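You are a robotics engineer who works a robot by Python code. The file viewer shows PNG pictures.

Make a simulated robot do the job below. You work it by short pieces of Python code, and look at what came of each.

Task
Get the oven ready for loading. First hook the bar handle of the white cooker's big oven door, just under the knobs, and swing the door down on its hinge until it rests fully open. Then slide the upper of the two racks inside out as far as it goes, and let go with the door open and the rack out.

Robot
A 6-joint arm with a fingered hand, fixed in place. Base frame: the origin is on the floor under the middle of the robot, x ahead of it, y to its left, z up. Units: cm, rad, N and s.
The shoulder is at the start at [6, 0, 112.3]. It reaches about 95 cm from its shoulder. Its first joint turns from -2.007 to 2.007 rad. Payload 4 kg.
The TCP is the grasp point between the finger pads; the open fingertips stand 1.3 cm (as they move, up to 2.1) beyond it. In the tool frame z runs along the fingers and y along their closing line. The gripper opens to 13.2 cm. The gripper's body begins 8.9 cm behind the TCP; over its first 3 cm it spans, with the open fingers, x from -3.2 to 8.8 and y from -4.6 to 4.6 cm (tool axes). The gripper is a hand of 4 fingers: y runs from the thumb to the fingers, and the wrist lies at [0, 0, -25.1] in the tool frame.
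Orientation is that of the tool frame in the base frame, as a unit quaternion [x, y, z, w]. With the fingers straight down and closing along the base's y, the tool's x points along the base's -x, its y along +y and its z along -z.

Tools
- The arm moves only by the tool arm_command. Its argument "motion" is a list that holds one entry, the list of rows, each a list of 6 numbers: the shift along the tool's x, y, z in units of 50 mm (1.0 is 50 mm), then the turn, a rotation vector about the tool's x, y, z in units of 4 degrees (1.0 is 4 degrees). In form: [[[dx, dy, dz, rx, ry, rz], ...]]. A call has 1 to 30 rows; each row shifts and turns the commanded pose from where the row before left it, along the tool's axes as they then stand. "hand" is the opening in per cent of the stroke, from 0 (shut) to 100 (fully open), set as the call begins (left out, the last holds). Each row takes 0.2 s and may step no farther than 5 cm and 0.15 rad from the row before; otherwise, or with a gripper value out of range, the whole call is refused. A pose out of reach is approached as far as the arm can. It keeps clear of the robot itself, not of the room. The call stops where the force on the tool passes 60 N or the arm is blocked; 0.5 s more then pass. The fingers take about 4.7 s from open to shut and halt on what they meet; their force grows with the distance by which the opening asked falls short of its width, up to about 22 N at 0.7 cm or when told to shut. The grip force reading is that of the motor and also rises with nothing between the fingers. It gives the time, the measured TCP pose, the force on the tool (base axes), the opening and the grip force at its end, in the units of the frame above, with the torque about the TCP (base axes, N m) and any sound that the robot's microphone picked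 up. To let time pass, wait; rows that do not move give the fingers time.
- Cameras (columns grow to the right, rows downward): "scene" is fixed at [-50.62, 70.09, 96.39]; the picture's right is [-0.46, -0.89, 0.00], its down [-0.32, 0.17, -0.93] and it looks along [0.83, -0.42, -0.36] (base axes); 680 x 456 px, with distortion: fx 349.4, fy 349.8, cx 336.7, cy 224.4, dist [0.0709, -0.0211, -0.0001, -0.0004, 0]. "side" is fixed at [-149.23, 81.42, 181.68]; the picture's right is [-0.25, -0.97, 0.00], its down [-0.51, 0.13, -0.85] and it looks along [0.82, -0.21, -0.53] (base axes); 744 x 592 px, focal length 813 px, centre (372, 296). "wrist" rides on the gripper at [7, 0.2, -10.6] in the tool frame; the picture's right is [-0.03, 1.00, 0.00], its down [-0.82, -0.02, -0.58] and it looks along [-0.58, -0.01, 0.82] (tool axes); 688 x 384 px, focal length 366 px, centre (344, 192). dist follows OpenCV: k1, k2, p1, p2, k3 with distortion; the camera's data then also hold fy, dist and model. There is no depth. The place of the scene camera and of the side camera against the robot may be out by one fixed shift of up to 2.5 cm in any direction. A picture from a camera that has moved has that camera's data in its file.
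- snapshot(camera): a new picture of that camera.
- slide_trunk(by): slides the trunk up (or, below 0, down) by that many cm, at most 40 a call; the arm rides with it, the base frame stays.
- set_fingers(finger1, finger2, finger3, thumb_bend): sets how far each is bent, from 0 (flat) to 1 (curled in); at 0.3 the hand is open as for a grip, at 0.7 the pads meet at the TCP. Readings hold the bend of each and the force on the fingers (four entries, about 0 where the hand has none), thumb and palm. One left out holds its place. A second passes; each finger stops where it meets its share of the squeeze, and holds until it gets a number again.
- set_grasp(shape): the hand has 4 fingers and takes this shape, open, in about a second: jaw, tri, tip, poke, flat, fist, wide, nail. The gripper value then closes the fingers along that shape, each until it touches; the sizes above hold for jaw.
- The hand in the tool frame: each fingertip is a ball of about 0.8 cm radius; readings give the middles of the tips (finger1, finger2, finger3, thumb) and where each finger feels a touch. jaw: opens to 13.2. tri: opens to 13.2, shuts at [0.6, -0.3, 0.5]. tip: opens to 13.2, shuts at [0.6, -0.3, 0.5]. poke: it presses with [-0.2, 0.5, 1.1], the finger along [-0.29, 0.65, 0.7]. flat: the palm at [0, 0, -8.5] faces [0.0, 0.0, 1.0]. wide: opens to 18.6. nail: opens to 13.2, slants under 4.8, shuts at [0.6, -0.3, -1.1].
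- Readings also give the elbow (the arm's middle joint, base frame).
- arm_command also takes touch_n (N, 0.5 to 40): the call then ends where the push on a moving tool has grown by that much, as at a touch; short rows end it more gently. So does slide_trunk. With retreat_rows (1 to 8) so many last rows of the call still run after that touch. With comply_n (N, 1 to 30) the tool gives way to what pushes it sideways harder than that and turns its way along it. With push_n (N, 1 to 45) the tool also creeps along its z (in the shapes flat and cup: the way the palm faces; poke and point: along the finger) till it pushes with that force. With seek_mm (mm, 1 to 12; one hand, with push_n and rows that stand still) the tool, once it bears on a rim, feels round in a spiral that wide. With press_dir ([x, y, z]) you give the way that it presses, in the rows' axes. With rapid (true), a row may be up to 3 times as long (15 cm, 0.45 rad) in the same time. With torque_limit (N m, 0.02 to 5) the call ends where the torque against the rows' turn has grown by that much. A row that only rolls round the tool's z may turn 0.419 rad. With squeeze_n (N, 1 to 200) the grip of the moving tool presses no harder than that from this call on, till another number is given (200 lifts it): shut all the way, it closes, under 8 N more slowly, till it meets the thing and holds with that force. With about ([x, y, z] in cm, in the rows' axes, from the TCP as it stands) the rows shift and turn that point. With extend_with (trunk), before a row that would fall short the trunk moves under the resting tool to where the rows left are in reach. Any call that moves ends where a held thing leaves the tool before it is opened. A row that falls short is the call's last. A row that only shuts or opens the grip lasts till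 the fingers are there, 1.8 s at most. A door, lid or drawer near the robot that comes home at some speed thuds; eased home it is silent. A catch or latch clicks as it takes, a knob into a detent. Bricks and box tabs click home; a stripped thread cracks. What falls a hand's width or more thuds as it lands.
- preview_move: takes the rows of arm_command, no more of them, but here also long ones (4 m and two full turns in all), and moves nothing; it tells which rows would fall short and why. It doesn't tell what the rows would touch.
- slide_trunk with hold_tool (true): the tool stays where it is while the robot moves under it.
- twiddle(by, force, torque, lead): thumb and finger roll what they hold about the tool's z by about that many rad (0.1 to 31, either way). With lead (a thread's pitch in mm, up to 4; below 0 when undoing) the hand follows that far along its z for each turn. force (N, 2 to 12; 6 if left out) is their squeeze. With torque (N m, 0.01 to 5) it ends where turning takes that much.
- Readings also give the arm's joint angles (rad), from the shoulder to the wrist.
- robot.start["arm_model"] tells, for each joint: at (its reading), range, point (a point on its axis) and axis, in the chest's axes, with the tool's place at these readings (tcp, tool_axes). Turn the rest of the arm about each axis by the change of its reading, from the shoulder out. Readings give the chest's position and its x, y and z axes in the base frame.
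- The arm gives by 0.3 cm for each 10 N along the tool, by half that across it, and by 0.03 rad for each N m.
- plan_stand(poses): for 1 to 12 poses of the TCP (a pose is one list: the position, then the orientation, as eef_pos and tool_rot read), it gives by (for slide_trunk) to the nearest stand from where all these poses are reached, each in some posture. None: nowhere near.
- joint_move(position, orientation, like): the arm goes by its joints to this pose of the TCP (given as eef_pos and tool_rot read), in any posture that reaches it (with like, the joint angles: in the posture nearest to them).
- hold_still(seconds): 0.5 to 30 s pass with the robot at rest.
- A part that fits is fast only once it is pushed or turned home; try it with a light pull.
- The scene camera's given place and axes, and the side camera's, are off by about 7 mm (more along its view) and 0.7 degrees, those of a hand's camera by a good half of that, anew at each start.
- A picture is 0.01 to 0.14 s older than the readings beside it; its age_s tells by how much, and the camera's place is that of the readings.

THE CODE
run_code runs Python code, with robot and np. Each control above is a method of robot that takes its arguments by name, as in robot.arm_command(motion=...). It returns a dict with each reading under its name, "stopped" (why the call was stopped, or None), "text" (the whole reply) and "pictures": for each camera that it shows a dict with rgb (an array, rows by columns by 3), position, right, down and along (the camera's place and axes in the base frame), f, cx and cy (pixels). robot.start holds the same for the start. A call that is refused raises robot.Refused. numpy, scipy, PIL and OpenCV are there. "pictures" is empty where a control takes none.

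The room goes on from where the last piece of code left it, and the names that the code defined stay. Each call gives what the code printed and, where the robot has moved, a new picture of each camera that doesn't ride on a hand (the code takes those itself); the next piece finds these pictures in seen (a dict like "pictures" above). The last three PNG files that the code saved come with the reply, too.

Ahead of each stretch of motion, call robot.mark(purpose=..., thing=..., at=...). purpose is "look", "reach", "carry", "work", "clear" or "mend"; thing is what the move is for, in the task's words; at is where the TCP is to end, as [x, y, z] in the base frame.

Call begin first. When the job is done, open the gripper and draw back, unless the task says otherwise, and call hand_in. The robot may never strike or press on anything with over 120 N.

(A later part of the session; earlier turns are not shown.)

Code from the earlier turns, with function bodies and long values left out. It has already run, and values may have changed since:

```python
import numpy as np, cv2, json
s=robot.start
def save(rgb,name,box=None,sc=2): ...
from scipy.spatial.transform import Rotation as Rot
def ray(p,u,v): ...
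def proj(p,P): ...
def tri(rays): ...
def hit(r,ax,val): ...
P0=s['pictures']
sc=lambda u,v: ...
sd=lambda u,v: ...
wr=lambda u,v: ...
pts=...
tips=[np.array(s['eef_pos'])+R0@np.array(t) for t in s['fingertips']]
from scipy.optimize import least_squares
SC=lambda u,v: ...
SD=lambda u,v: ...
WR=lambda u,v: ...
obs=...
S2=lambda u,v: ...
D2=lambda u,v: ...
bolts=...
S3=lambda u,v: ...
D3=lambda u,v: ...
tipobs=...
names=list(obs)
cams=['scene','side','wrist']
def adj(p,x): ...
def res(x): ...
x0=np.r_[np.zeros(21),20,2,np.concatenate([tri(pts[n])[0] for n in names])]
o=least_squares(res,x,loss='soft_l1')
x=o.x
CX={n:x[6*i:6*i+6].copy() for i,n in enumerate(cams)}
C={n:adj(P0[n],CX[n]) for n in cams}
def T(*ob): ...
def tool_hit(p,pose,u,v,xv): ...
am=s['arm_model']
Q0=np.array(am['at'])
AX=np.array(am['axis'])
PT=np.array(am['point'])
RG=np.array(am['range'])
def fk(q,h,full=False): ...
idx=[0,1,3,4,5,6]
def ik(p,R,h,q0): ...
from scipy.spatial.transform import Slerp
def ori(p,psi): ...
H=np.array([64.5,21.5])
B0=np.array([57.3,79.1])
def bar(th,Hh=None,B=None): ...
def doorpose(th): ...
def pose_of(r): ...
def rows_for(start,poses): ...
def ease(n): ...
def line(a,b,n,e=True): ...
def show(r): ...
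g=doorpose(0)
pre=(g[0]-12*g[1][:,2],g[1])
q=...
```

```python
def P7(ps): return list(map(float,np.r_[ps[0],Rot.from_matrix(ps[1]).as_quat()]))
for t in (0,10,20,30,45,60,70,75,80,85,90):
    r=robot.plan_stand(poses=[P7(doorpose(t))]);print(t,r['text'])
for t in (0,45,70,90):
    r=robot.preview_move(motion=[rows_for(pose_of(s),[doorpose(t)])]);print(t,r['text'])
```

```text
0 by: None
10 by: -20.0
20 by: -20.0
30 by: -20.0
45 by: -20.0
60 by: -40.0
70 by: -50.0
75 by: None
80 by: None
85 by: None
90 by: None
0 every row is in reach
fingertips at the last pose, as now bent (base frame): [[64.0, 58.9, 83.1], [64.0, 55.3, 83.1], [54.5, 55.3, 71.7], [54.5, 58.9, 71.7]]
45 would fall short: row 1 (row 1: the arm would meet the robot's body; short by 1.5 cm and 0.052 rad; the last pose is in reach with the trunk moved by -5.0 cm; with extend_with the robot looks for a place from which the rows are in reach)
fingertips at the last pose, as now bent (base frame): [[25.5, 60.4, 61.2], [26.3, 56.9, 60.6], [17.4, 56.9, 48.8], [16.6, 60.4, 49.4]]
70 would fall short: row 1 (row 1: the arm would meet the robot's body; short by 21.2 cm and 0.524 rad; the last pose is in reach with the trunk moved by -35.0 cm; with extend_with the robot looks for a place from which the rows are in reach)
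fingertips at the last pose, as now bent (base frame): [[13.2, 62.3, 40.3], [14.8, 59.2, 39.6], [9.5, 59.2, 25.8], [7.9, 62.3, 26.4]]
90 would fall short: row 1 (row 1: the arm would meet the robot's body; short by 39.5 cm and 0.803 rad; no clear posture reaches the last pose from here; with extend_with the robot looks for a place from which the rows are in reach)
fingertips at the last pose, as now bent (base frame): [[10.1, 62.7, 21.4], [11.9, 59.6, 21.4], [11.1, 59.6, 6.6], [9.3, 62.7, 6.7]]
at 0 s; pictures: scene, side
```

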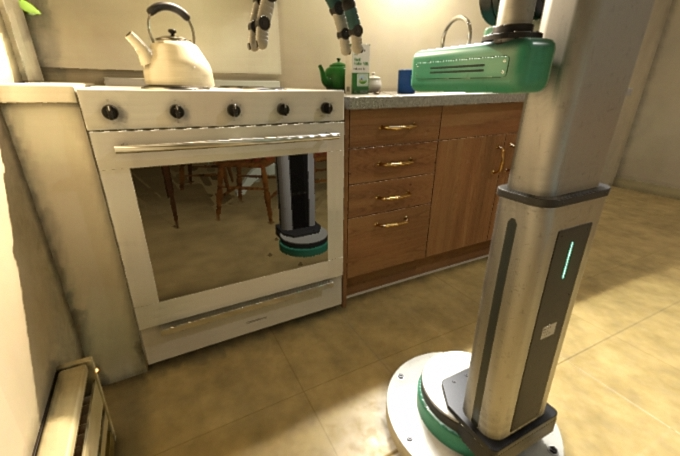

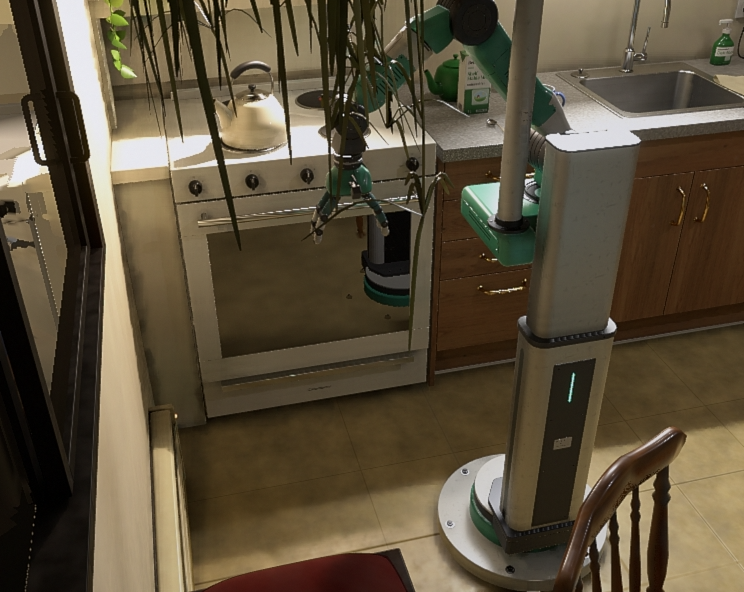

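```python
h0=112.3
def probe(q):
    qs=[Q0+(q-Q0)*t for t in np.linspace(0,1,9)[1:]]
    r=robot.preview_move(motion=[rows_for(pose_of(s),[fk(a,h0) for a in qs])])
    return r['text'].split('\n')[0][:230]
for j1 in (-1.85,-1.9,-1.93,-1.95):
    for j2 in (1.4,1.7,1.8,1.9,2.0):
        q=np.array([j1,j2,0,1.0,-1.6,1.3,2.6]);print(j1,j2,fk(q,0,True)[2][5],probe(q))
```

```text
-1.85 1.4 [-11.11  59.67 -16.66] every row is in reach
-1.85 1.7 [ -8.99  52.27 -34.26] every row is in reach
-1.85 1.8 [ -7.97  48.72 -39.52] every row is in reach
-1.85 1.9 [ -6.82  44.69 -44.38] would fall short: row 8 (row 8: the arm would meet the robot's body; short by 1.5 cm and 0.087 rad; the last pose is in reach with the trunk moved by -5.0 cm; with extend_with the robot looks for a place from which the rows are in
-1.85 2.0 [ -5.53  40.2  -48.8 ] would fall short: row 8 (row 8: the arm would meet the robot's body; short by 4.5 cm and 0.227 rad; the last pose is in reach with the trunk moved by -10.0 cm; with extend_with the robot looks for a place from which the rows are i
-1.9 1.4 [-14.07  58.74 -16.66] every row is in reach
-1.9 1.7 [-11.59  51.46 -34.26] every row is in reach
-1.9 1.8 [-10.39  47.96 -39.52] every row is in reach
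-1.9 1.9 [ -9.04  43.99 -44.38] would fall short: row 8 (row 8: the arm would meet the robot's body; short by 1.7 cm and 0.105 rad; the last pose is in reach with the trunk moved by -35.0 cm; with extend_with the robot looks for a place from which the rows are i
-1.9 2.0 [ -7.53  39.58 -48.8 ] would fall short: row 8 (row 8: the arm would meet the robot's body; short by 4.7 cm and 0.244 rad; the last pose is in reach with the trunk moved by -15.0 cm; with extend_with the robot looks for a place from which the rows are i
-1.93 1.4 [-15.83  58.11 -16.66] would fall short: row 8 (row 8: the arm would meet the robot's body; short by 3.5 cm and 0.279 rad; no clear posture reaches the last pose from here; it does with the tool turned by [-0.122, 0.227, 0.052] rad about the base axes; 
-1.93 1.7 [-13.12  50.91 -34.26] would fall short: row 8 (row 8: the arm would meet the robot's body; short by 3.4 cm and 0.262 rad; no clear posture reaches the last pose from here; it does with the tool turned by [-0.122, 0.227, -0.017] rad about the base axes;
-1.93 1.8 [-11.82  47.45 -39.52] would fall short: row 8 (row 8: the arm would meet the robot's body; short by 3.8 cm and 0.262 rad; no clear posture reaches the last pose from here; it does with the tool turned by [-0.122, 0.227, -0.052] rad about the base axes;
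-1.93 1.9 [-10.35  43.52 -44.38] would fall short: row 8 (row 8: the arm would meet the robot's body; short by 4.1 cm and 0.244 rad; no clear posture reaches the last pose from here; it does with the tool turned by [-0.122, 0.209, -0.07] rad about the base axes; 
-1.93 2.0 [ -8.71  39.15 -48.8 ] would fall short: row 8 (row 8: the arm would meet the robot's body; short by 4.9 cm and 0.244 rad; no clear posture reaches the last pose from here; it does with the tool turned by [-0.07, 0.227, 0.105] rad about the base axes; w
-1.95 1.4 [-16.98  57.66 -16.66] would fall short: row 7, 8 (row 7: the arm would meet the robot's body; short by 1.5 cm and 0.122 rad; no clear posture reaches the last pose from here; it does with the tool turned by [-0.262, 0.436, 0.105] rad about the base axe
-1.95 1.7 [-14.14  50.51 -34.26] would fall short: row 7, 8 (row 7: the arm would meet the robot's body; short by 1.6 cm and 0.122 rad; no clear posture reaches the last pose from here; it does with the tool turned by [-0.07, 0.192, 0.157] rad about the base axes
-1.95 1.8 [-12.77  47.08 -39.52] would fall short: row 7, 8 (row 7: the arm would meet the robot's body; short by 1.8 cm and 0.122 rad; no clear posture reaches the last pose from here; it does with the tool turned by [-0.07, 0.209, 0.14] rad about the base axes;
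-1.95 1.9 [-11.22  43.18 -44.38] would fall short: row 7, 8 (row 7: the arm would meet the robot's body; short by 1.9 cm and 0.122 rad; no clear posture reaches the last pose from here; it does with the tool turned by [-0.07, 0.227, 0.122] rad about the base axes
-1.95 2.0 [ -9.49  38.85 -48.8 ] would fall short: row 7, 8 (row 7: the arm would meet the robot's body; short by 2.1 cm and 0.105 rad; no clear posture reaches the last pose from here; it does with the tool turned by [-0.087, 0.227, 0.105] rad about the base axe
at 0 s; pictures: scene, side
```

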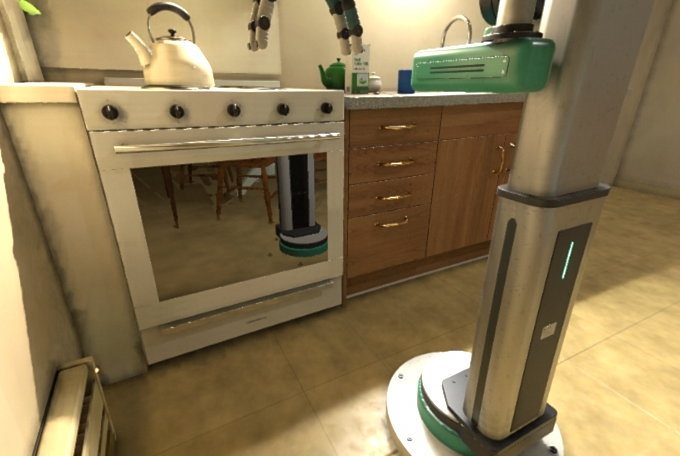

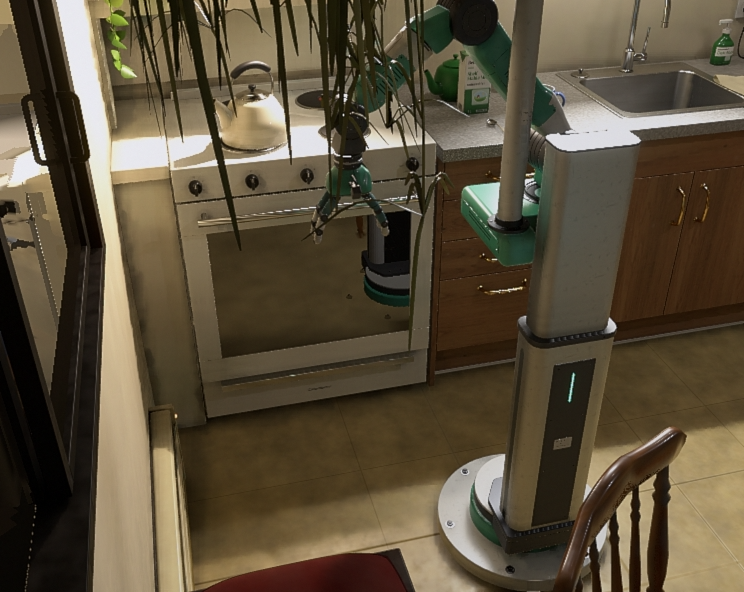

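```python
YB=61.5
def prof(th):
    p=np.interp(th,[0,20,45,62,70,90],[35,35,22,15,6,3]);psi=np.interp(th,[0,15,45,70,90],[12,12,22,36,36])
    z0=np.interp(th,[0,15,45,70,90],[-2.1,-2.1,-3.0,-4.0,-4.0])
    return p,psi,z0
def doorpose(th,Hh=None):
    p,psi,z0=prof(th);R=ori(p,psi);b=bar(th,Hh)
    return np.array([b[0],YB,b[1]])-z0*R[:,2],R
q=np.array([-1.04,1.1,0,.78,-.93,.97,1.47])
for th,h in [(t,86) for t in (0,5,10,20,30,40,45,50,55,60,62)]+[(62,73),(66,73),(70,73),(75,68),(80,63),(85,58),(90,53)]:
    pp,RR=doorpose(th);q,e=ik(pp,RR,h,q);print(th,h,pp,q,round(e,2),'edge',bar(th,B=[66.7,82.8]))
g=doorpose(0);pre=(g[0]-10*g[1][:,2],g[1])
path=line(pose_of(s),pre,8)+[g]+[doorpose(t) for t in range(5,61,5)]
print(robot.preview_move(motion=[rows_for(pose_of(s),[(a+[0,0,26],b) for a,b in path])])['text'])
```

```text
0 86 [58.98 61.94 77.92] [-1.05  1.1   0.    0.87 -1.11  0.72  1.66] 0.0 edge [66.7 82.8]
5 86 [53.99 61.94 77.08] [-1.11  1.03  0.    1.07 -1.24  0.73  1.86] 0.0 edge [61.35 82.76]
10 86 [49.09 61.94 75.8 ] [-1.19  0.99  0.    1.2  -1.32  0.76  2.03] 0.0 edge [56.02 82.25]
20 86 [39.82 62.03 71.91] [-1.33  0.97  0.    1.41 -1.45  0.81  2.33] 0.0 edge [45.6  79.86]
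30 86 [31.58 62.25 66.57] [-1.48  1.06  0.    1.51 -1.63  0.93  2.65] 0.0 edge [35.76 75.69]
40 86 [24.39 62.49 59.88] [-1.63  1.23  0.    1.48 -1.7   1.07  2.84] 0.0 edge [26.78 69.87]
45 86 [21.26 62.62 56.1 ] [-1.69  1.34  0.    1.41 -1.7   1.13  2.88] 0.0 edge [22.71 66.4 ]
50 86 [18.48 62.84 52.02] [-1.74  1.46  0.    1.33 -1.73  1.18  2.92] 0.0 edge [18.96 62.59]
55 86 [16.05 63.08 47.71] [-1.78  1.59  0.    1.2  -1.75  1.21  2.93] 0.0 edge [15.55 58.46]
60 86 [14.   63.32 43.22] [-1.82  1.74  0.    1.03 -1.76  1.24  2.91] 0.0 edge [12.51 54.06]
62 86 [13.29 63.42 41.37] [-1.83  1.81  0.    0.94 -1.77  1.25  2.88] 0.0 edge [11.41 52.22]
62 73 [13.29 63.42 41.37] [-1.83  1.44  0.    1.38 -1.79  1.27  2.96] 0.0 edge [11.41 52.22]
66 73 [12.09 63.63 37.77] [-1.85  1.58  0.    1.25 -1.82  1.33  2.94] 0.0 edge [ 9.39 48.44]
70 73 [11.13 63.85 34.1 ] [-1.87  1.72  0.    1.08 -1.86  1.38  2.88] 0.0 edge [ 7.65 44.53]
75 68 [10.22 63.85 29.16] [-1.89  1.74  0.    1.06 -1.84  1.39  2.86] 0.0 edge [ 5.86 39.49]
80 63 [ 9.75 63.85 24.16] [-1.9   1.75  0.    1.04 -1.84  1.41  2.84] 0.0 edge [ 4.51 34.31]
85 58 [ 9.72 63.85 19.14] [-1.9   1.75  0.    1.02 -1.84  1.41  2.83] 0.0 edge [ 3.63 29.03]
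90 53 [10.13 63.85 14.13] [-1.89  1.76  0.    1.02 -1.85  1.42  2.83] 0.0 edge [ 3.2 23.7]
every row is in reach
fingertips at the last pose, as now bent (base frame): [[15.6, 65.2, 76.4], [17.3, 62.1, 75.9], [13.3, 62.1, 61.6], [11.6, 65.2, 62.1]]
at 0 s; pictures: scene, side
```

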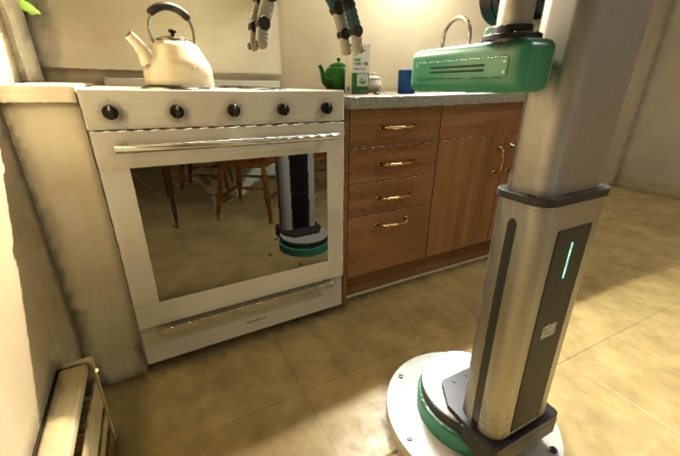

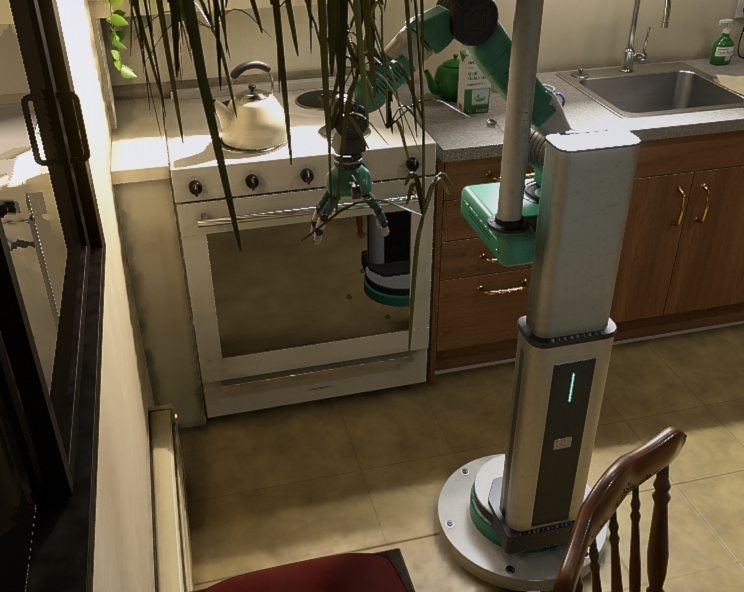

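```python
YB=63.0
g=doorpose(0);pre=(g[0]-9*g[1][:,2],g[1])
robot.mark(purpose='reach',thing='bar handle of the oven door',at=[float(v) for v in g[0]])
r=robot.slide_trunk(by=-26,hold_tool=True);show(r)
rows=rows_for(pose_of(r),line(pose_of(r),pre,24))
print(np.abs(np.array(rows)).max(0))
pv=robot.preview_move(motion=[rows]);print(pv['text'])
if 'every row' in pv['text'] and not r['stopped']:
    r=robot.arm_command(motion=[rows],hand=32);show(r);cmd=pre
    W1=robot.snapshot(camera='wrist');save(W1['pictures']['wrist']['rgb'],'c.png');r1=r
```

```text
{'stopped': None, 't': 4.3, 'eef_pos': [1.94, 48.3, 101.05], 'tool_rot': [0.0, 1.0, 0.0, 0.0], 'ft_force': [-0.1, 0.1, -0.4], 'wrist_torque': [0.0, -0.01, -0.01], 'gripper_width': 13.18, 'grasp_force': 0.1, 'shape': 'jaw', 'bend': [0.3, 0.3, 0.3, 0.3], 'finger forces': [0.1, 0.0, 0.1, 0.0, 0.0, 0.0], 'fingertips': [[1.73, 7.35, 0.54], [-1.83, 7.35, 0.51], [-1.8, -7.4, 0.54], [1.84, -7.42, 0.54]], 'joint angles': [-1.655, 0.401, 0.0, 1.122, 0.0, 1.618, 0.084], 'elbow': [4.02, 18.84, 121.01], 'trunk travel left (down, up)': [-57.0, 42.0], 'chest position': [-0.01, -0.08, 86.55]}
[0.45 0.34 0.53 0.79 0.52 1.19]
every row is in reach
fingertips at the last pose, as now bent (base frame): [[56.1, 63.4, 88.8], [56.8, 59.9, 88.4], [48.3, 59.9, 76.3], [47.7, 63.4, 76.7]]
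{'stopped': None, 't': 9.6, 'eef_pos': [51.82, 61.5, 82.78], 'tool_rot': [0.591, 0.658, 0.389, 0.259], 'ft_force': [-0.7, -0.9, 0.0], 'wrist_torque': [-0.01, -0.01, -0.03], 'gripper_width': 4.33, 'grasp_force': 0.0, 'shape': 'jaw', 'bend': [0.57, 0.57, 0.57, 0.57], 'finger forces': [0.1, 0.1, 0.0, 0.0, 0.0, 0.1], 'fingertips': [[1.87, 2.84, 0.51], [-1.75, 2.88, 0.53], [-1.76, -2.91, 0.51], [1.78, -2.89, 0.49]], 'joint angles': [-1.143, 0.927, 0.0, 1.103, -1.166, 0.775, 1.785], 'elbow': [19.88, 30.46, 106.95], "joints allow a turn about the tool's z of": [1.222, -4.712], 'trunk travel left (down, up)': [-57.0, 42.0], 'chest position': [-0.01, -0.06, 86.56]}
at 10 s; pictures: scene, side, c.png
```

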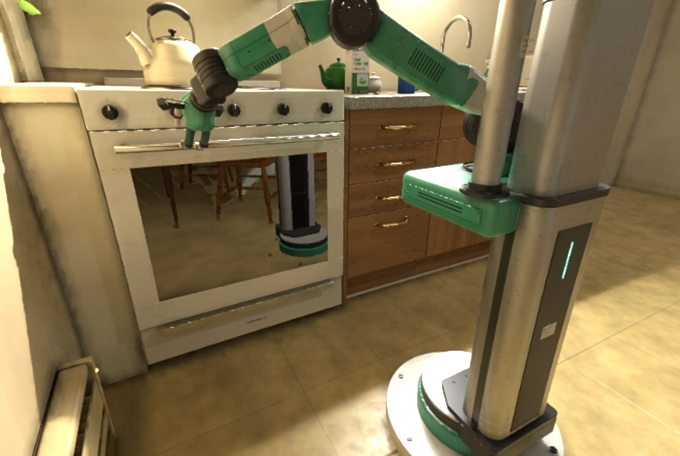

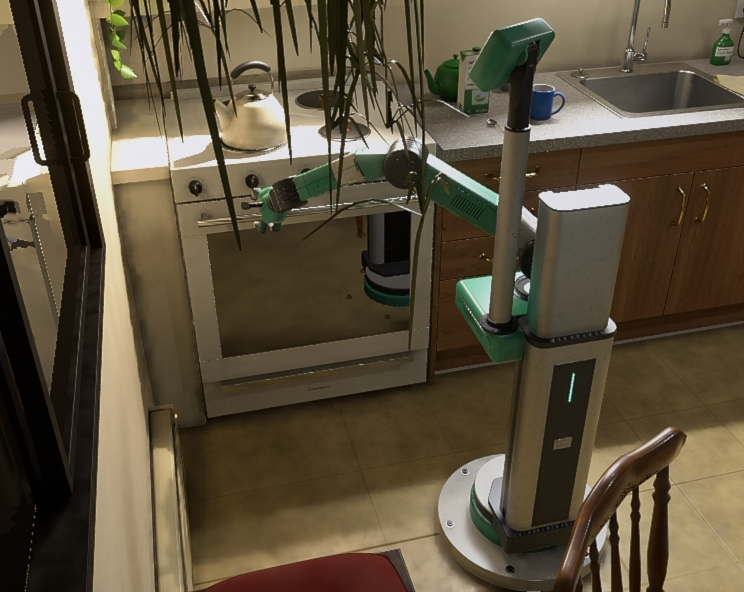

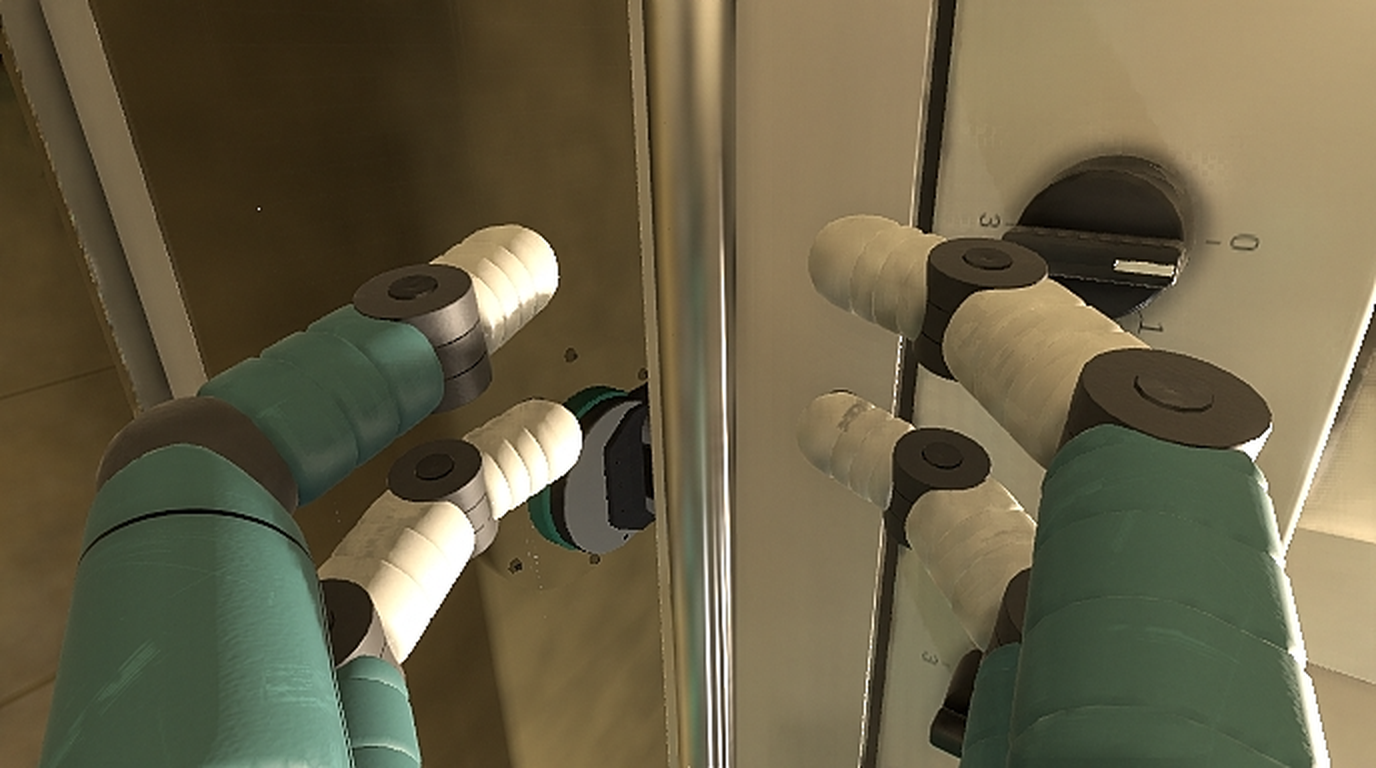

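```python
pw=W1['pictures']['wrist']
# wrist camera correction expressed in tool frame
R_s=pose_of(s)[1]; WX=np.r_[R_s.T@CX['wrist'][:3],R_s.T@CX['wrist'][3:]]
def wadj(p,r):
    R=pose_of(r)[1];return adj(p,np.r_[R@WX[:3],R@WX[3:]])
for nm,cam in (('raw',pw),('adj',wadj(pw,r1))):
    print(nm)
    p1,R1=pose_of(r1)
    print(' tips',[(proj(cam,p1+R1@np.array(t))+.5)*2 for t in r1['fingertips']])
    for a,b in [((643,10),(735,10)),((660,380),(735,380)),((679,750),(734,750))]:
        o,d1=ray(cam,a[0]/2-.5,a[1]/2-.5);_,d2=ray(cam,b[0]/2-.5,b[1]/2-.5)
        a1,a2=np.arctan2(d1[2],d1[0]),np.arctan2(d2[2],d2[0]);am_=(a1+a2)/2
        D=(57.3-o[0])/np.cos(am_)
        print(' cam',o,'angle',np.degrees(am_),'z at x=57.3',o[2]+D*np.sin(am_),'radius',D*np.sin((a2-a1)/2))
    for n2,(u,v) in dict(top=(936,10),top2=(862,750),glass=(629,10),glass2=(668,750),glassb=(100,20),doorb=(48,20)).items():
        print(' ',n2,hit(ray(cam,u/2-.5,v/2-.5),0,62.7))
    print(' knob',tri([ray(cam,1143/2-.5,268/2-.5),ray(C['scene'],80+873/9-.5,95+115/9-.5),ray(C['side'],165+788/9-.5,165+145/9-.5)]))
    for n2,(u,v) in dict(dip=(987,262),pip=(1175,395),tdip=(413,291)).items():
        print(' ',n2,[tool_hit(cam,r1,u/2-.5,v/2-.5,xv) for xv in (2.5,2.7)])
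    for n2,(u,v) in dict(dip2=(942,459),dip3=(434,470)).items():
        print(' ',n2,[tool_hit(cam,r1,u/2-.5,v/2-.5,xv) for xv in (-1.1,-.9)])
```

```text
raw
 tips [array([856.17, 252.07]), array([838.51, 423.13]), array([541.82, 430.23]), array([512.68, 265.83])]
 cam [42.21 66.28 89.82] angle -35.41848800018501 z at x=57.3 79.08876517526652 radius 1.036583924841146
 cam [42.21 66.28 89.82] angle -35.439099912842075 z at x=57.3 79.08058911878659 radius 1.0289778058095875
 cam [42.21 66.28 89.82] angle -35.41698145483986 z at x=57.3 79.0893626073437 radius 0.9640226576764181
  top [62.7 67.5 82.9]
  top2 [62.7  41.5  82.76]
  glass [62.7  68.11 72.87]
  glass2 [62.7  34.9  72.87]
  glassb [62.7  70.18 29.37]
  doorb [62.7  70.68 20.17]
 knob (array([59.57, 62.69, 88.89]), [0.41, 0.16, 0.27])
  dip [array([ 2.5 ,  4.28, -1.25]), array([ 2.7 ,  4.11, -1.66])]
  pip [array([ 2.5 ,  5.18, -4.48]), array([ 2.7 ,  4.96, -4.74])]
  tdip [array([ 2.5 , -3.7 , -1.73]), array([ 2.7 , -3.53, -2.11])]
  dip2 [array([-1.1 ,  4.25, -1.32]), array([-0.9 ,  4.16, -1.55])]
  dip3 [array([-1.1 , -4.35, -1.35]), array([-0.9 , -4.23, -1.57])]
adj
 tips [array([863.19, 270.62]), array([843.72, 435.41]), array([552.2 , 441.95]), array([526.27, 282.99])]
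 cam [41.98 66.67 89.68] angle -35.12279296595191 z at x=57.3 78.90191969279543 radius 1.0483840938667475
 cam [41.98 66.67 89.68] angle -35.02383397216694 z at x=57.3 78.94142456475785 radius 1.0413718044850138
 cam [41.98 66.67 89.68] angle -34.8145116045546 z at x=57.3 79.02467298045119 radius 0.9766249960442055
  top [62.7  67.84 82.79]
  top2 [62.7  41.56 82.81]
  glass [62.7  68.39 72.72]
  glass2 [62.7  34.91 72.89]
  glassb [62.7  70.17 29.62]
  doorb [62.7  70.6  20.63]
 knob (array([59.93, 62.75, 88.81]), [0.24, 0.08, 0.16])
  dip [array([ 2.5 ,  4.45, -0.53]), array([ 2.7 ,  4.27, -0.94])]
  pip [array([ 2.5 ,  5.42, -4.  ]), array([ 2.7 ,  5.2 , -4.27])]
  tdip [array([ 2.5 , -4.17, -1.09]), array([ 2.7 , -4.01, -1.47])]
  dip2 [array([-1.1 ,  4.29, -0.96]), array([-0.9 ,  4.19, -1.18])]
  dip3 [array([-1.1 , -4.69, -1.  ]), array([-0.9 , -4.59, -1.22])]
at 10 s; pictures: none, as the robot has not moved
```

```python
B0=np.array([57.3,79.0])
def prof(th):
    p=np.interp(th,[0,20,45,62,70,90],[27,27,21,14,6,2]);psi=np.interp(th,[0,15,45,70,90],[10,10,22,36,36])
    z0=np.interp(th,[0,15,45,70,90],[-1.9,-1.9,-3.0,-4.0,-4.0])
    return p,psi,z0
g=doorpose(0);g=(g[0]-0.1*g[1][:,1],g[1])
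mid=(g[0]-4.2*g[1][:,2],g[1])
rows=rows_for(cmd,line(cmd,mid,10,False)+line(mid,g,9,False))
pv=robot.preview_move(motion=[rows]);print(pv['text'])
if 'every row' in pv['text']:
    r=robot.arm_command(motion=[rows],hand=26,touch_n=6);show(r);cmd=g
    W2=robot.snapshot(camera='wrist');save(W2['pictures']['wrist']['rgb'],'b.png');r2=r
    print(g[0])
```

```text
every row is in reach
fingertips at the last pose, as now bent (base frame): [[60.5, 65.2, 80.4], [61.0, 61.7, 80.1], [58.4, 61.7, 75.0], [57.8, 65.2, 75.3]]
{'stopped': None, 't': 13.9, 'eef_pos': [58.94, 63.27, 78.0], 'tool_rot': [0.569, 0.633, 0.42, 0.315], 'ft_force': [-0.3, -0.4, 0.2], 'wrist_torque': [-0.01, -0.01, -0.05], 'gripper_width': 3.47, 'grasp_force': 0.1, 'shape': 'jaw', 'bend': [0.6, 0.6, 0.6, 0.59], 'finger forces': [0.1, 0.0, 0.0, 0.0, 0.1, 0.0], 'fingertips': [[1.83, 2.37, 0.46], [-1.82, 2.4, 0.58], [-1.85, -2.48, 0.48], [1.8, -2.5, 0.51]], 'joint angles': [-1.087, 1.187, 0.0, 0.792, -1.307, 0.805, 1.796], 'elbow': [23.44, 33.22, 97.69], "joints allow a turn about the tool's z of": [1.222, -4.712], 'trunk travel left (down, up)': [-57.0, 42.0], 'chest position': [-0.01, -0.07, 86.56]}
[58.92 63.33 78.06]
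at 14 s; pictures: scene, side, b.png
```

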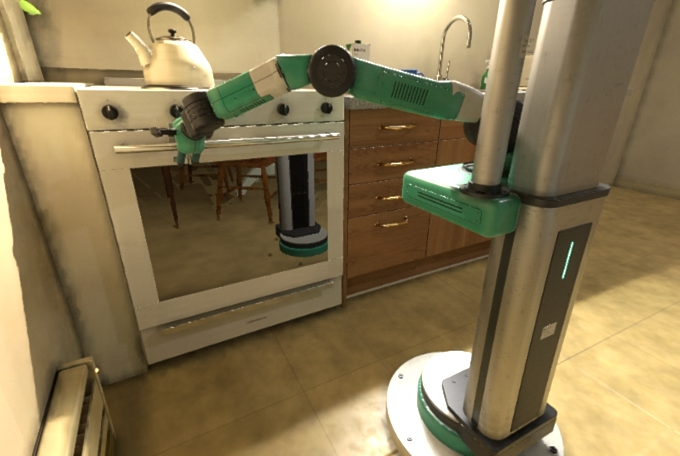

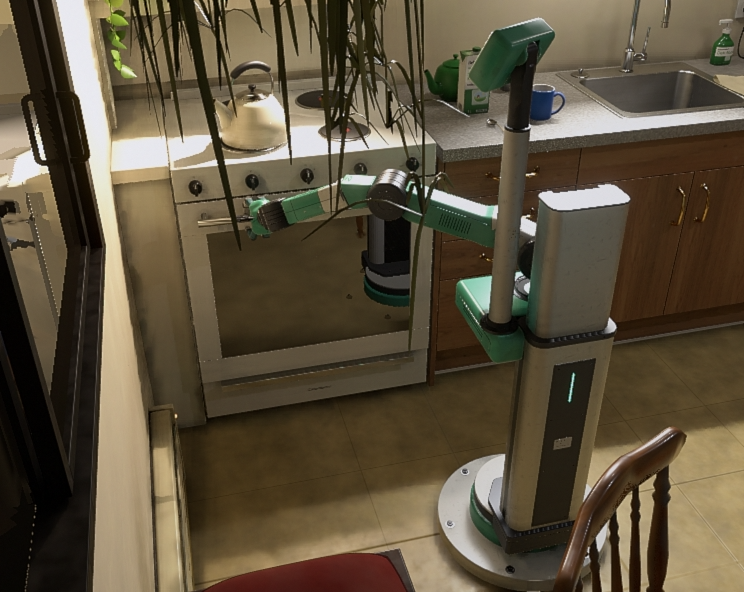

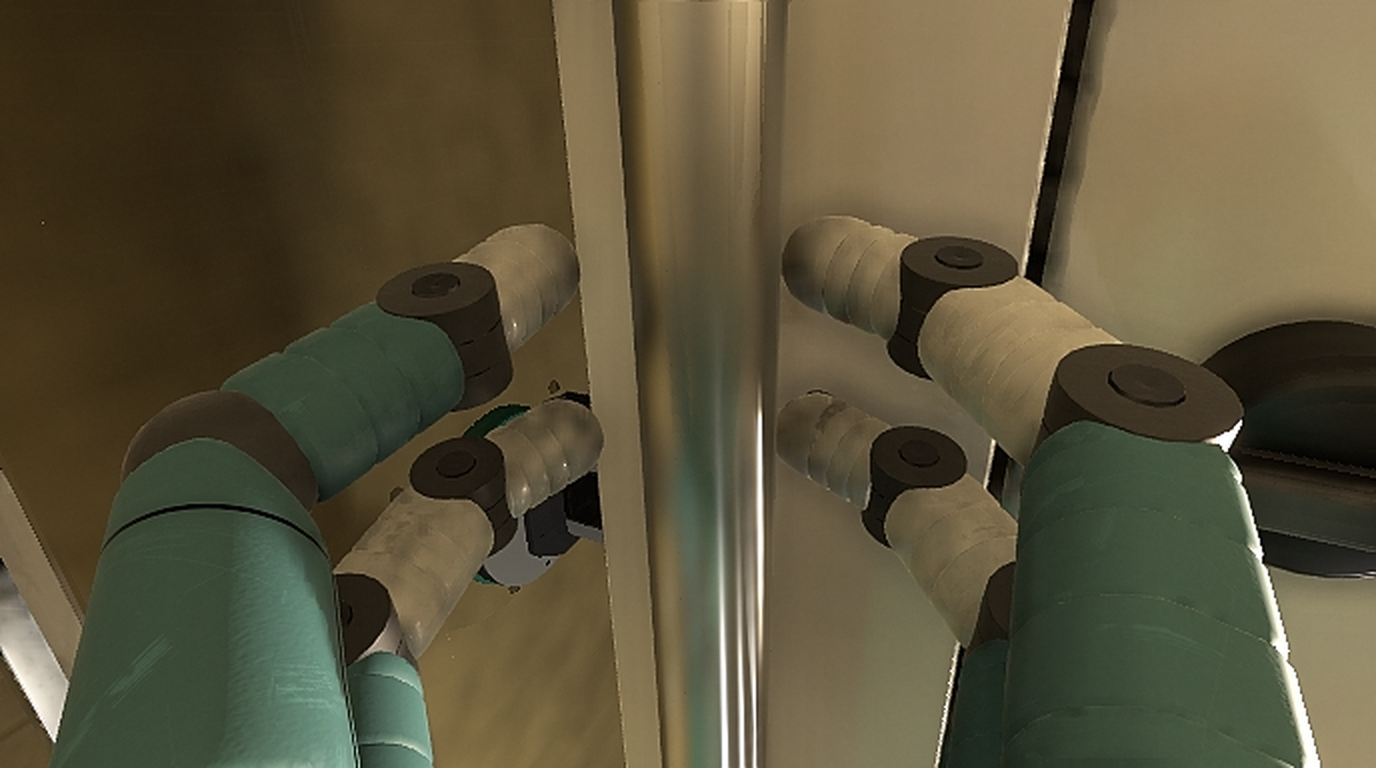

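```python
def bar_from(cam,pairs):
    out=[]
    for a,b in pairs:
        o,d1=ray(cam,a[0]/2-.5,a[1]/2-.5);_,d2=ray(cam,b[0]/2-.5,b[1]/2-.5)
        a1,a2=np.arctan2(d1[2],d1[0]),np.arctan2(d2[2],d2[0]);m=(a1+a2)/2;D=1.0/np.sin(abs(a2-a1)/2)
        out.append([o[0]+D*np.cos(m),o[2]+D*np.sin(m)])
    return np.array(out)
print(bar_from(W2['pictures']['wrist'],[((614,10),(787,10)),((637,380),(777,380)),((661,750),(766,750))]))
robot.mark(purpose='reach',thing='bar handle of the oven door',at=[float(v) for v in g[0]])
r=robot.arm_command(motion=[[[0]*6]],hand=0);show(r)
W=robot.snapshot(camera='wrist');save(W['pictures']['wrist']['rgb'],'b.png');show(W)
```

```text
[[57.21 79.08]
 [57.2  79.09]
 [57.35 79.02]]
{'stopped': None, 't': 16.1, 'eef_pos': [59.23, 63.28, 77.59], 'tool_rot': [0.569, 0.633, 0.419, 0.315], 'ft_force': [5.5, 1.0, 0.6], 'mean force': [0.87, 0.15, 0.09], 'wrist_torque': [-0.05, -0.02, -0.12], 'gripper_width': 0.0, 'grasp_force': 22.4, 'shape': 'jaw', 'bend': [0.71, 0.72, 0.72, 0.71], 'finger forces': [0.1, 0.0, 0.0, 0.0, 0.0, 0.0], 'fingertips': [[1.8, 0.79, 0.38], [-1.82, 0.47, 0.37], [-1.82, -0.38, 0.41], [1.73, -0.18, 0.35]], 'joint angles': [-1.086, 1.196, 0.0, 0.78, -1.302, 0.806, 1.787], 'elbow': [23.62, 33.45, 97.52], "joints allow a turn about the tool's z of": [1.222, -4.712], 'trunk travel left (down, up)': [-57.0, 42.0], 'chest position': [0.04, -0.04, 86.55]}
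{'stopped': None, 'taken': ''}
at 16 s; pictures: scene, side, b.png
```

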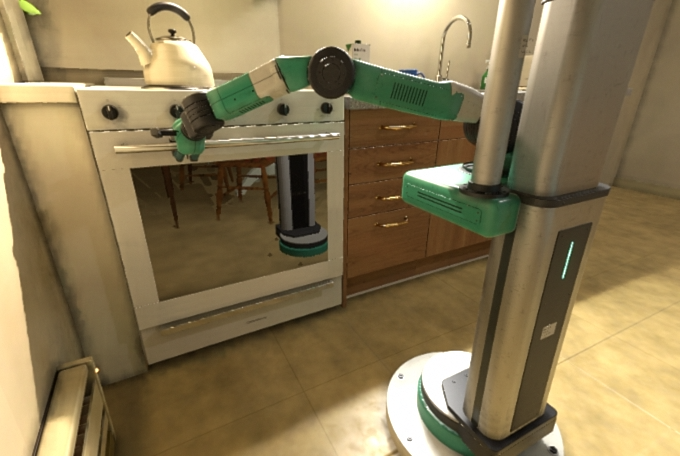

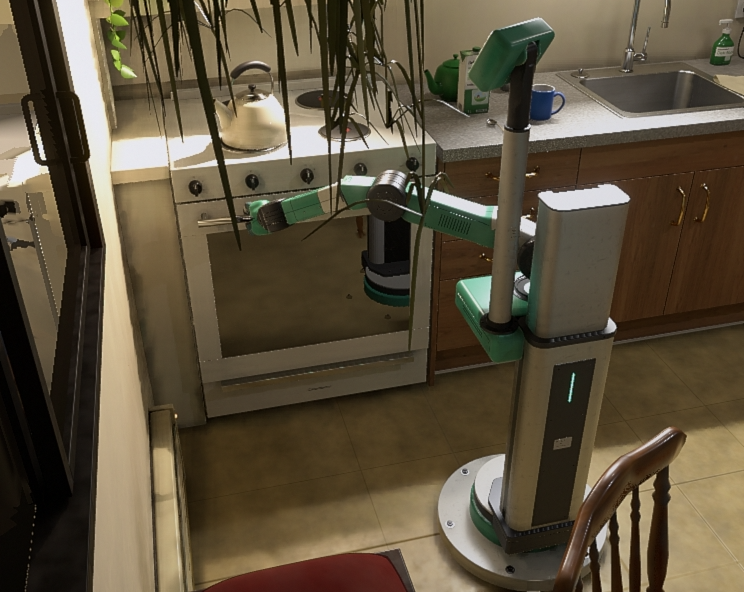

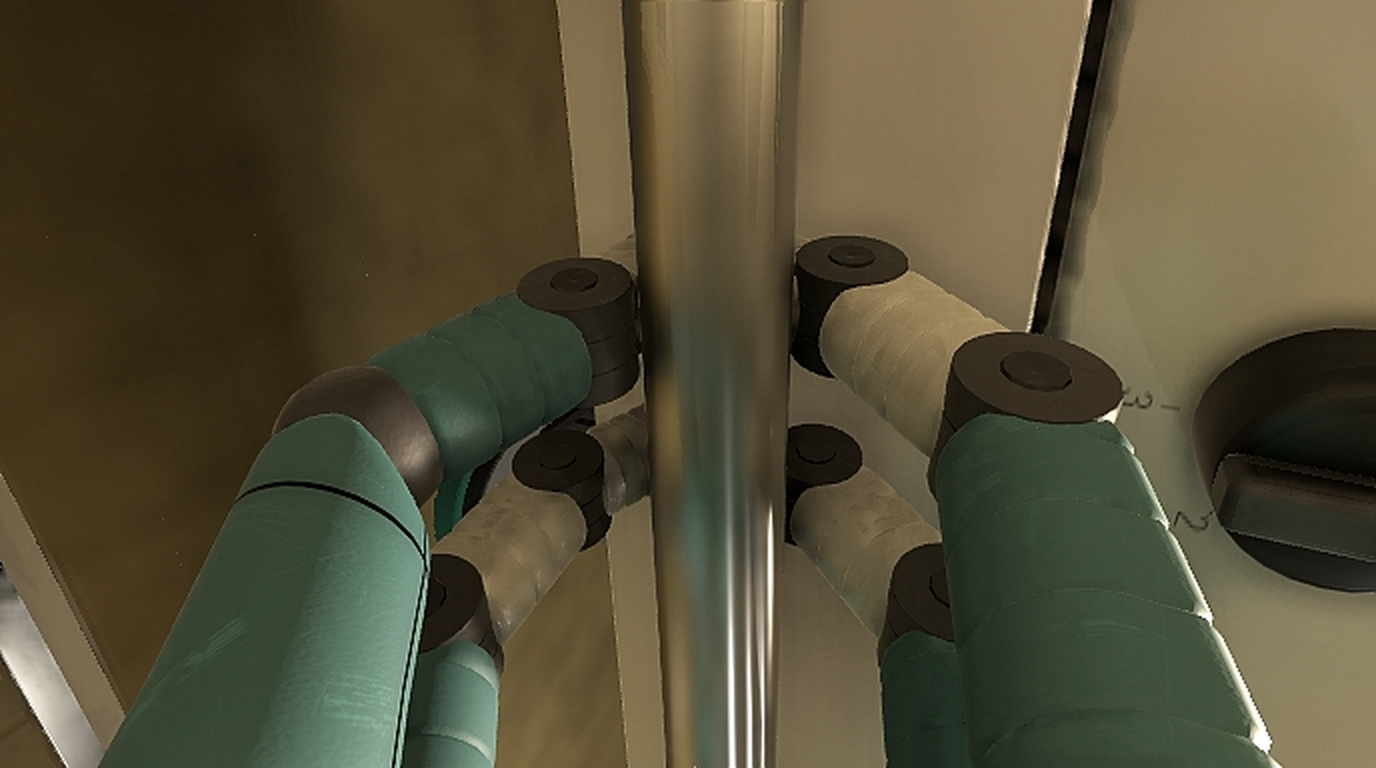

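```python
B0=np.array([57.25,79.05])
def prof(th):
    p=np.interp(th,[0,20,45,62,70,90],[27,27,21,14,6,2]);psi=np.interp(th,[0,15,45,70,90],[10,10,22,36,36])
    z0=np.interp(th,[0,15,45,70,90],[-2.35,-2.5,-3.3,-4.1,-4.1])
    return p,psi,z0
def doorpose(th,Hh=None,y0=0.4):
    p,psi,z0=prof(th);R=ori(p,psi);b=bar(th,Hh)
    return np.array([b[0],YB,b[1]])-z0*R[:,2]-y0*R[:,1],R
def snap(name='c.png'):
    W=robot.snapshot(camera='wrist')['pictures']['wrist'];save(W['rgb'],name);return W
p,R=pose_of(r);cur=(p-0.15*R[:,2],g[1])
ths=[0.2,0.5,1,1.6,2.4,3.4,4.6,6,7.5,9,10.5,12,13.5,15,16.5,18,19.2,20]
poses=[doorpose(t) for t in ths]
robot.mark(purpose='work',thing='oven door, by its bar handle',at=[float(v) for v in poses[-1][0]])
r=robot.arm_command(motion=[rows_for(cur,poses)]);show(r);cmd=poses[-1];print(cmd[0])
W3=snap();r3=r
```

```text
{'stopped': None, 't': 20.2, 'eef_pos': [40.33, 63.64, 71.93], 'tool_rot': [0.561, 0.637, 0.431, 0.305], 'ft_force': [3.9, -0.9, 3.0], 'wrist_torque': [0.02, 0.13, -0.01], 'gripper_width': 0.0, 'grasp_force': 22.2, 'shape': 'jaw', 'bend': [0.69, 0.72, 0.72, 0.71], 'finger forces': [0.5, 2.0, 0.0, 0.0, 0.0, 0.1], 'fingertips': [[1.69, 0.97, 0.43], [-1.82, 0.47, 0.37], [-1.82, -0.38, 0.41], [1.79, 0.04, 0.23]], 'touch': [[1.9, 1.95, -1.33], [-1.88, 2.02, -2.08], None, None], 'joint angles': [-1.363, 1.072, 0.0, 1.293, -1.524, 0.948, 2.351], 'elbow': [13.3, 35.14, 101.68], "joints allow a turn about the tool's z of": [0.524, -5.236], 'trunk travel left (down, up)': [-57.0, 42.0], 'chest position': [-0.0, -0.09, 86.56]}
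[40.12 63.55 71.57]
at 20 s; pictures: scene, side, c.png
```

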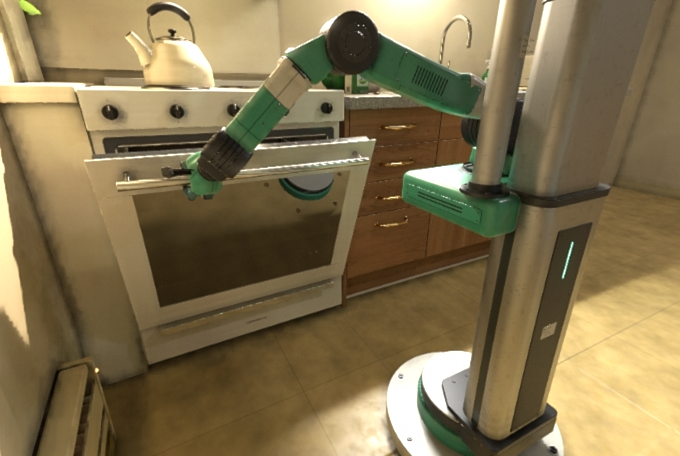

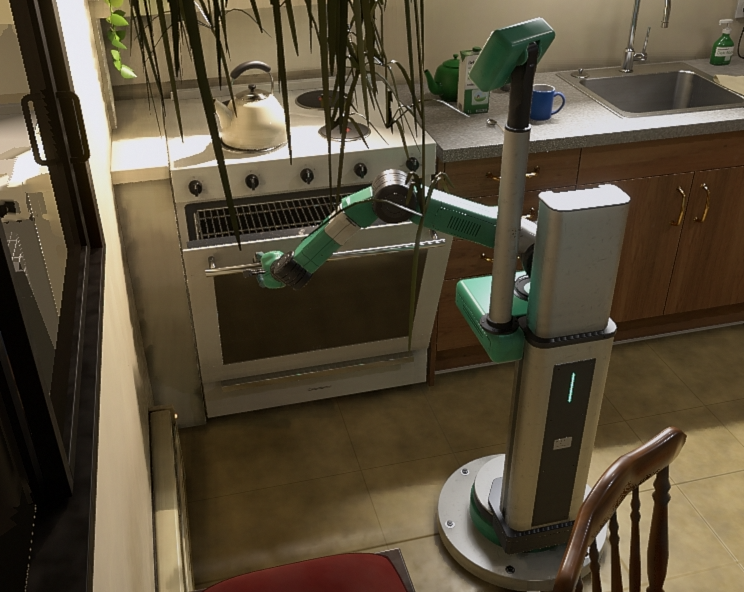

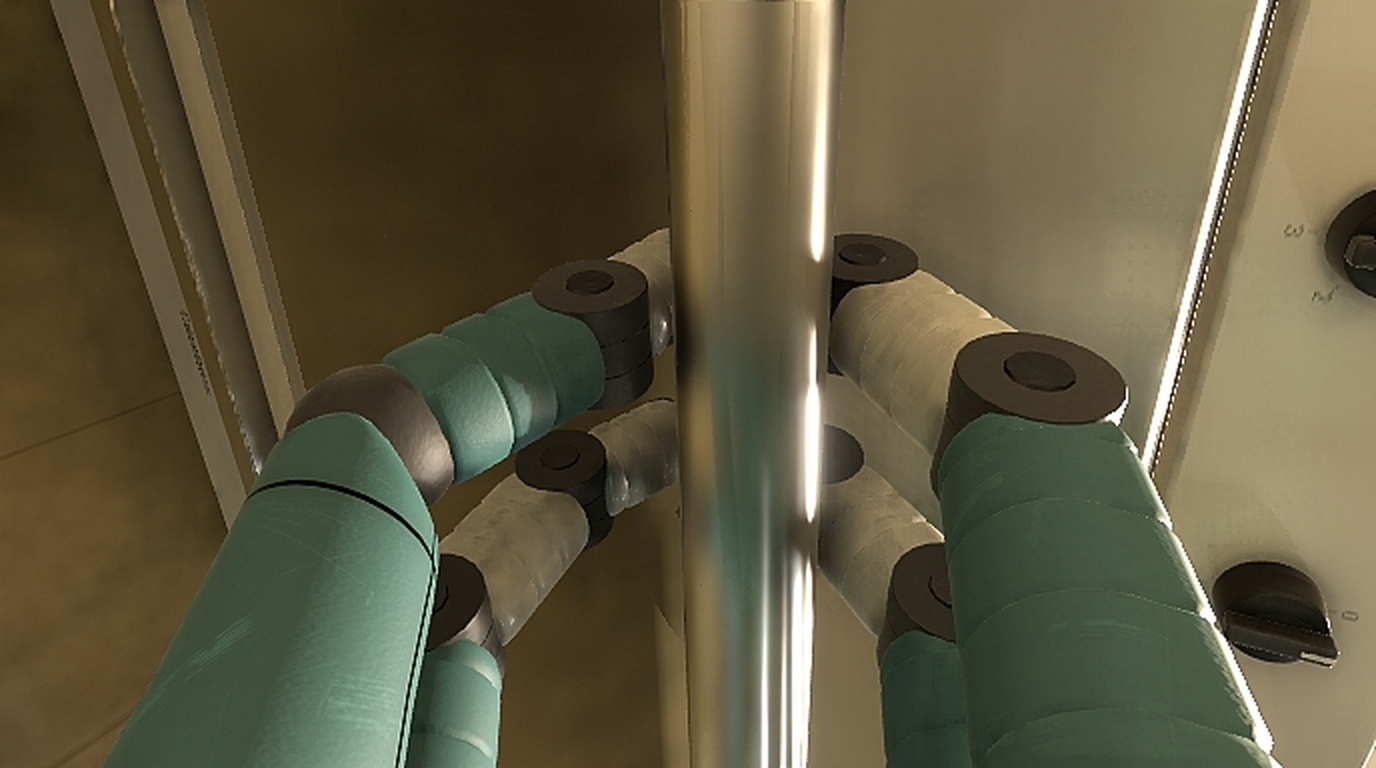

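```python
print(bar_from(W['pictures']['wrist'],[((623,10),(803,10)),((645,380),(791,380)),((666,750),(779,750))]))
b=bar_from(W3,[((660,10),(846,10)),((676,380),(828,380)),((693,750),(811,750))]);print(b)
print('model',bar(19.7),bar(20))
for hx,hz in [(62.7,20.5),(64.5,21.5),(64.7,20.5),(66.7,20.5),(64.7,22.5),(66.7,22.5)]:
    print(hx,hz,np.linalg.norm(b[:2].mean(0)-[hx,hz])-np.linalg.norm(B0-[hx,hz]))
save(seen['scene']['rgb'],'a.png',(60,60,380,380),3.5)
save(seen['side']['rgb'],'b.png',(150,120,470,440),3.5)
S20=seen
```

```text
[[57.05 79.03]
 [57.01 79.07]
 [56.88 79.17]]
[[37.97 73.94]
 [38.02 73.94]
 [38.11 73.96]]
model [38.27 73.24] [38.  73.1]
62.7 20.5 0.07242473965701635
64.5 21.5 0.7541511600437403
64.7 20.5 0.7202712901349884
66.7 20.5 1.3550199632805047
64.7 22.5 0.9215452827237769
66.7 22.5 1.5742628588543468
at 20 s; pictures: a.png, b.png
```

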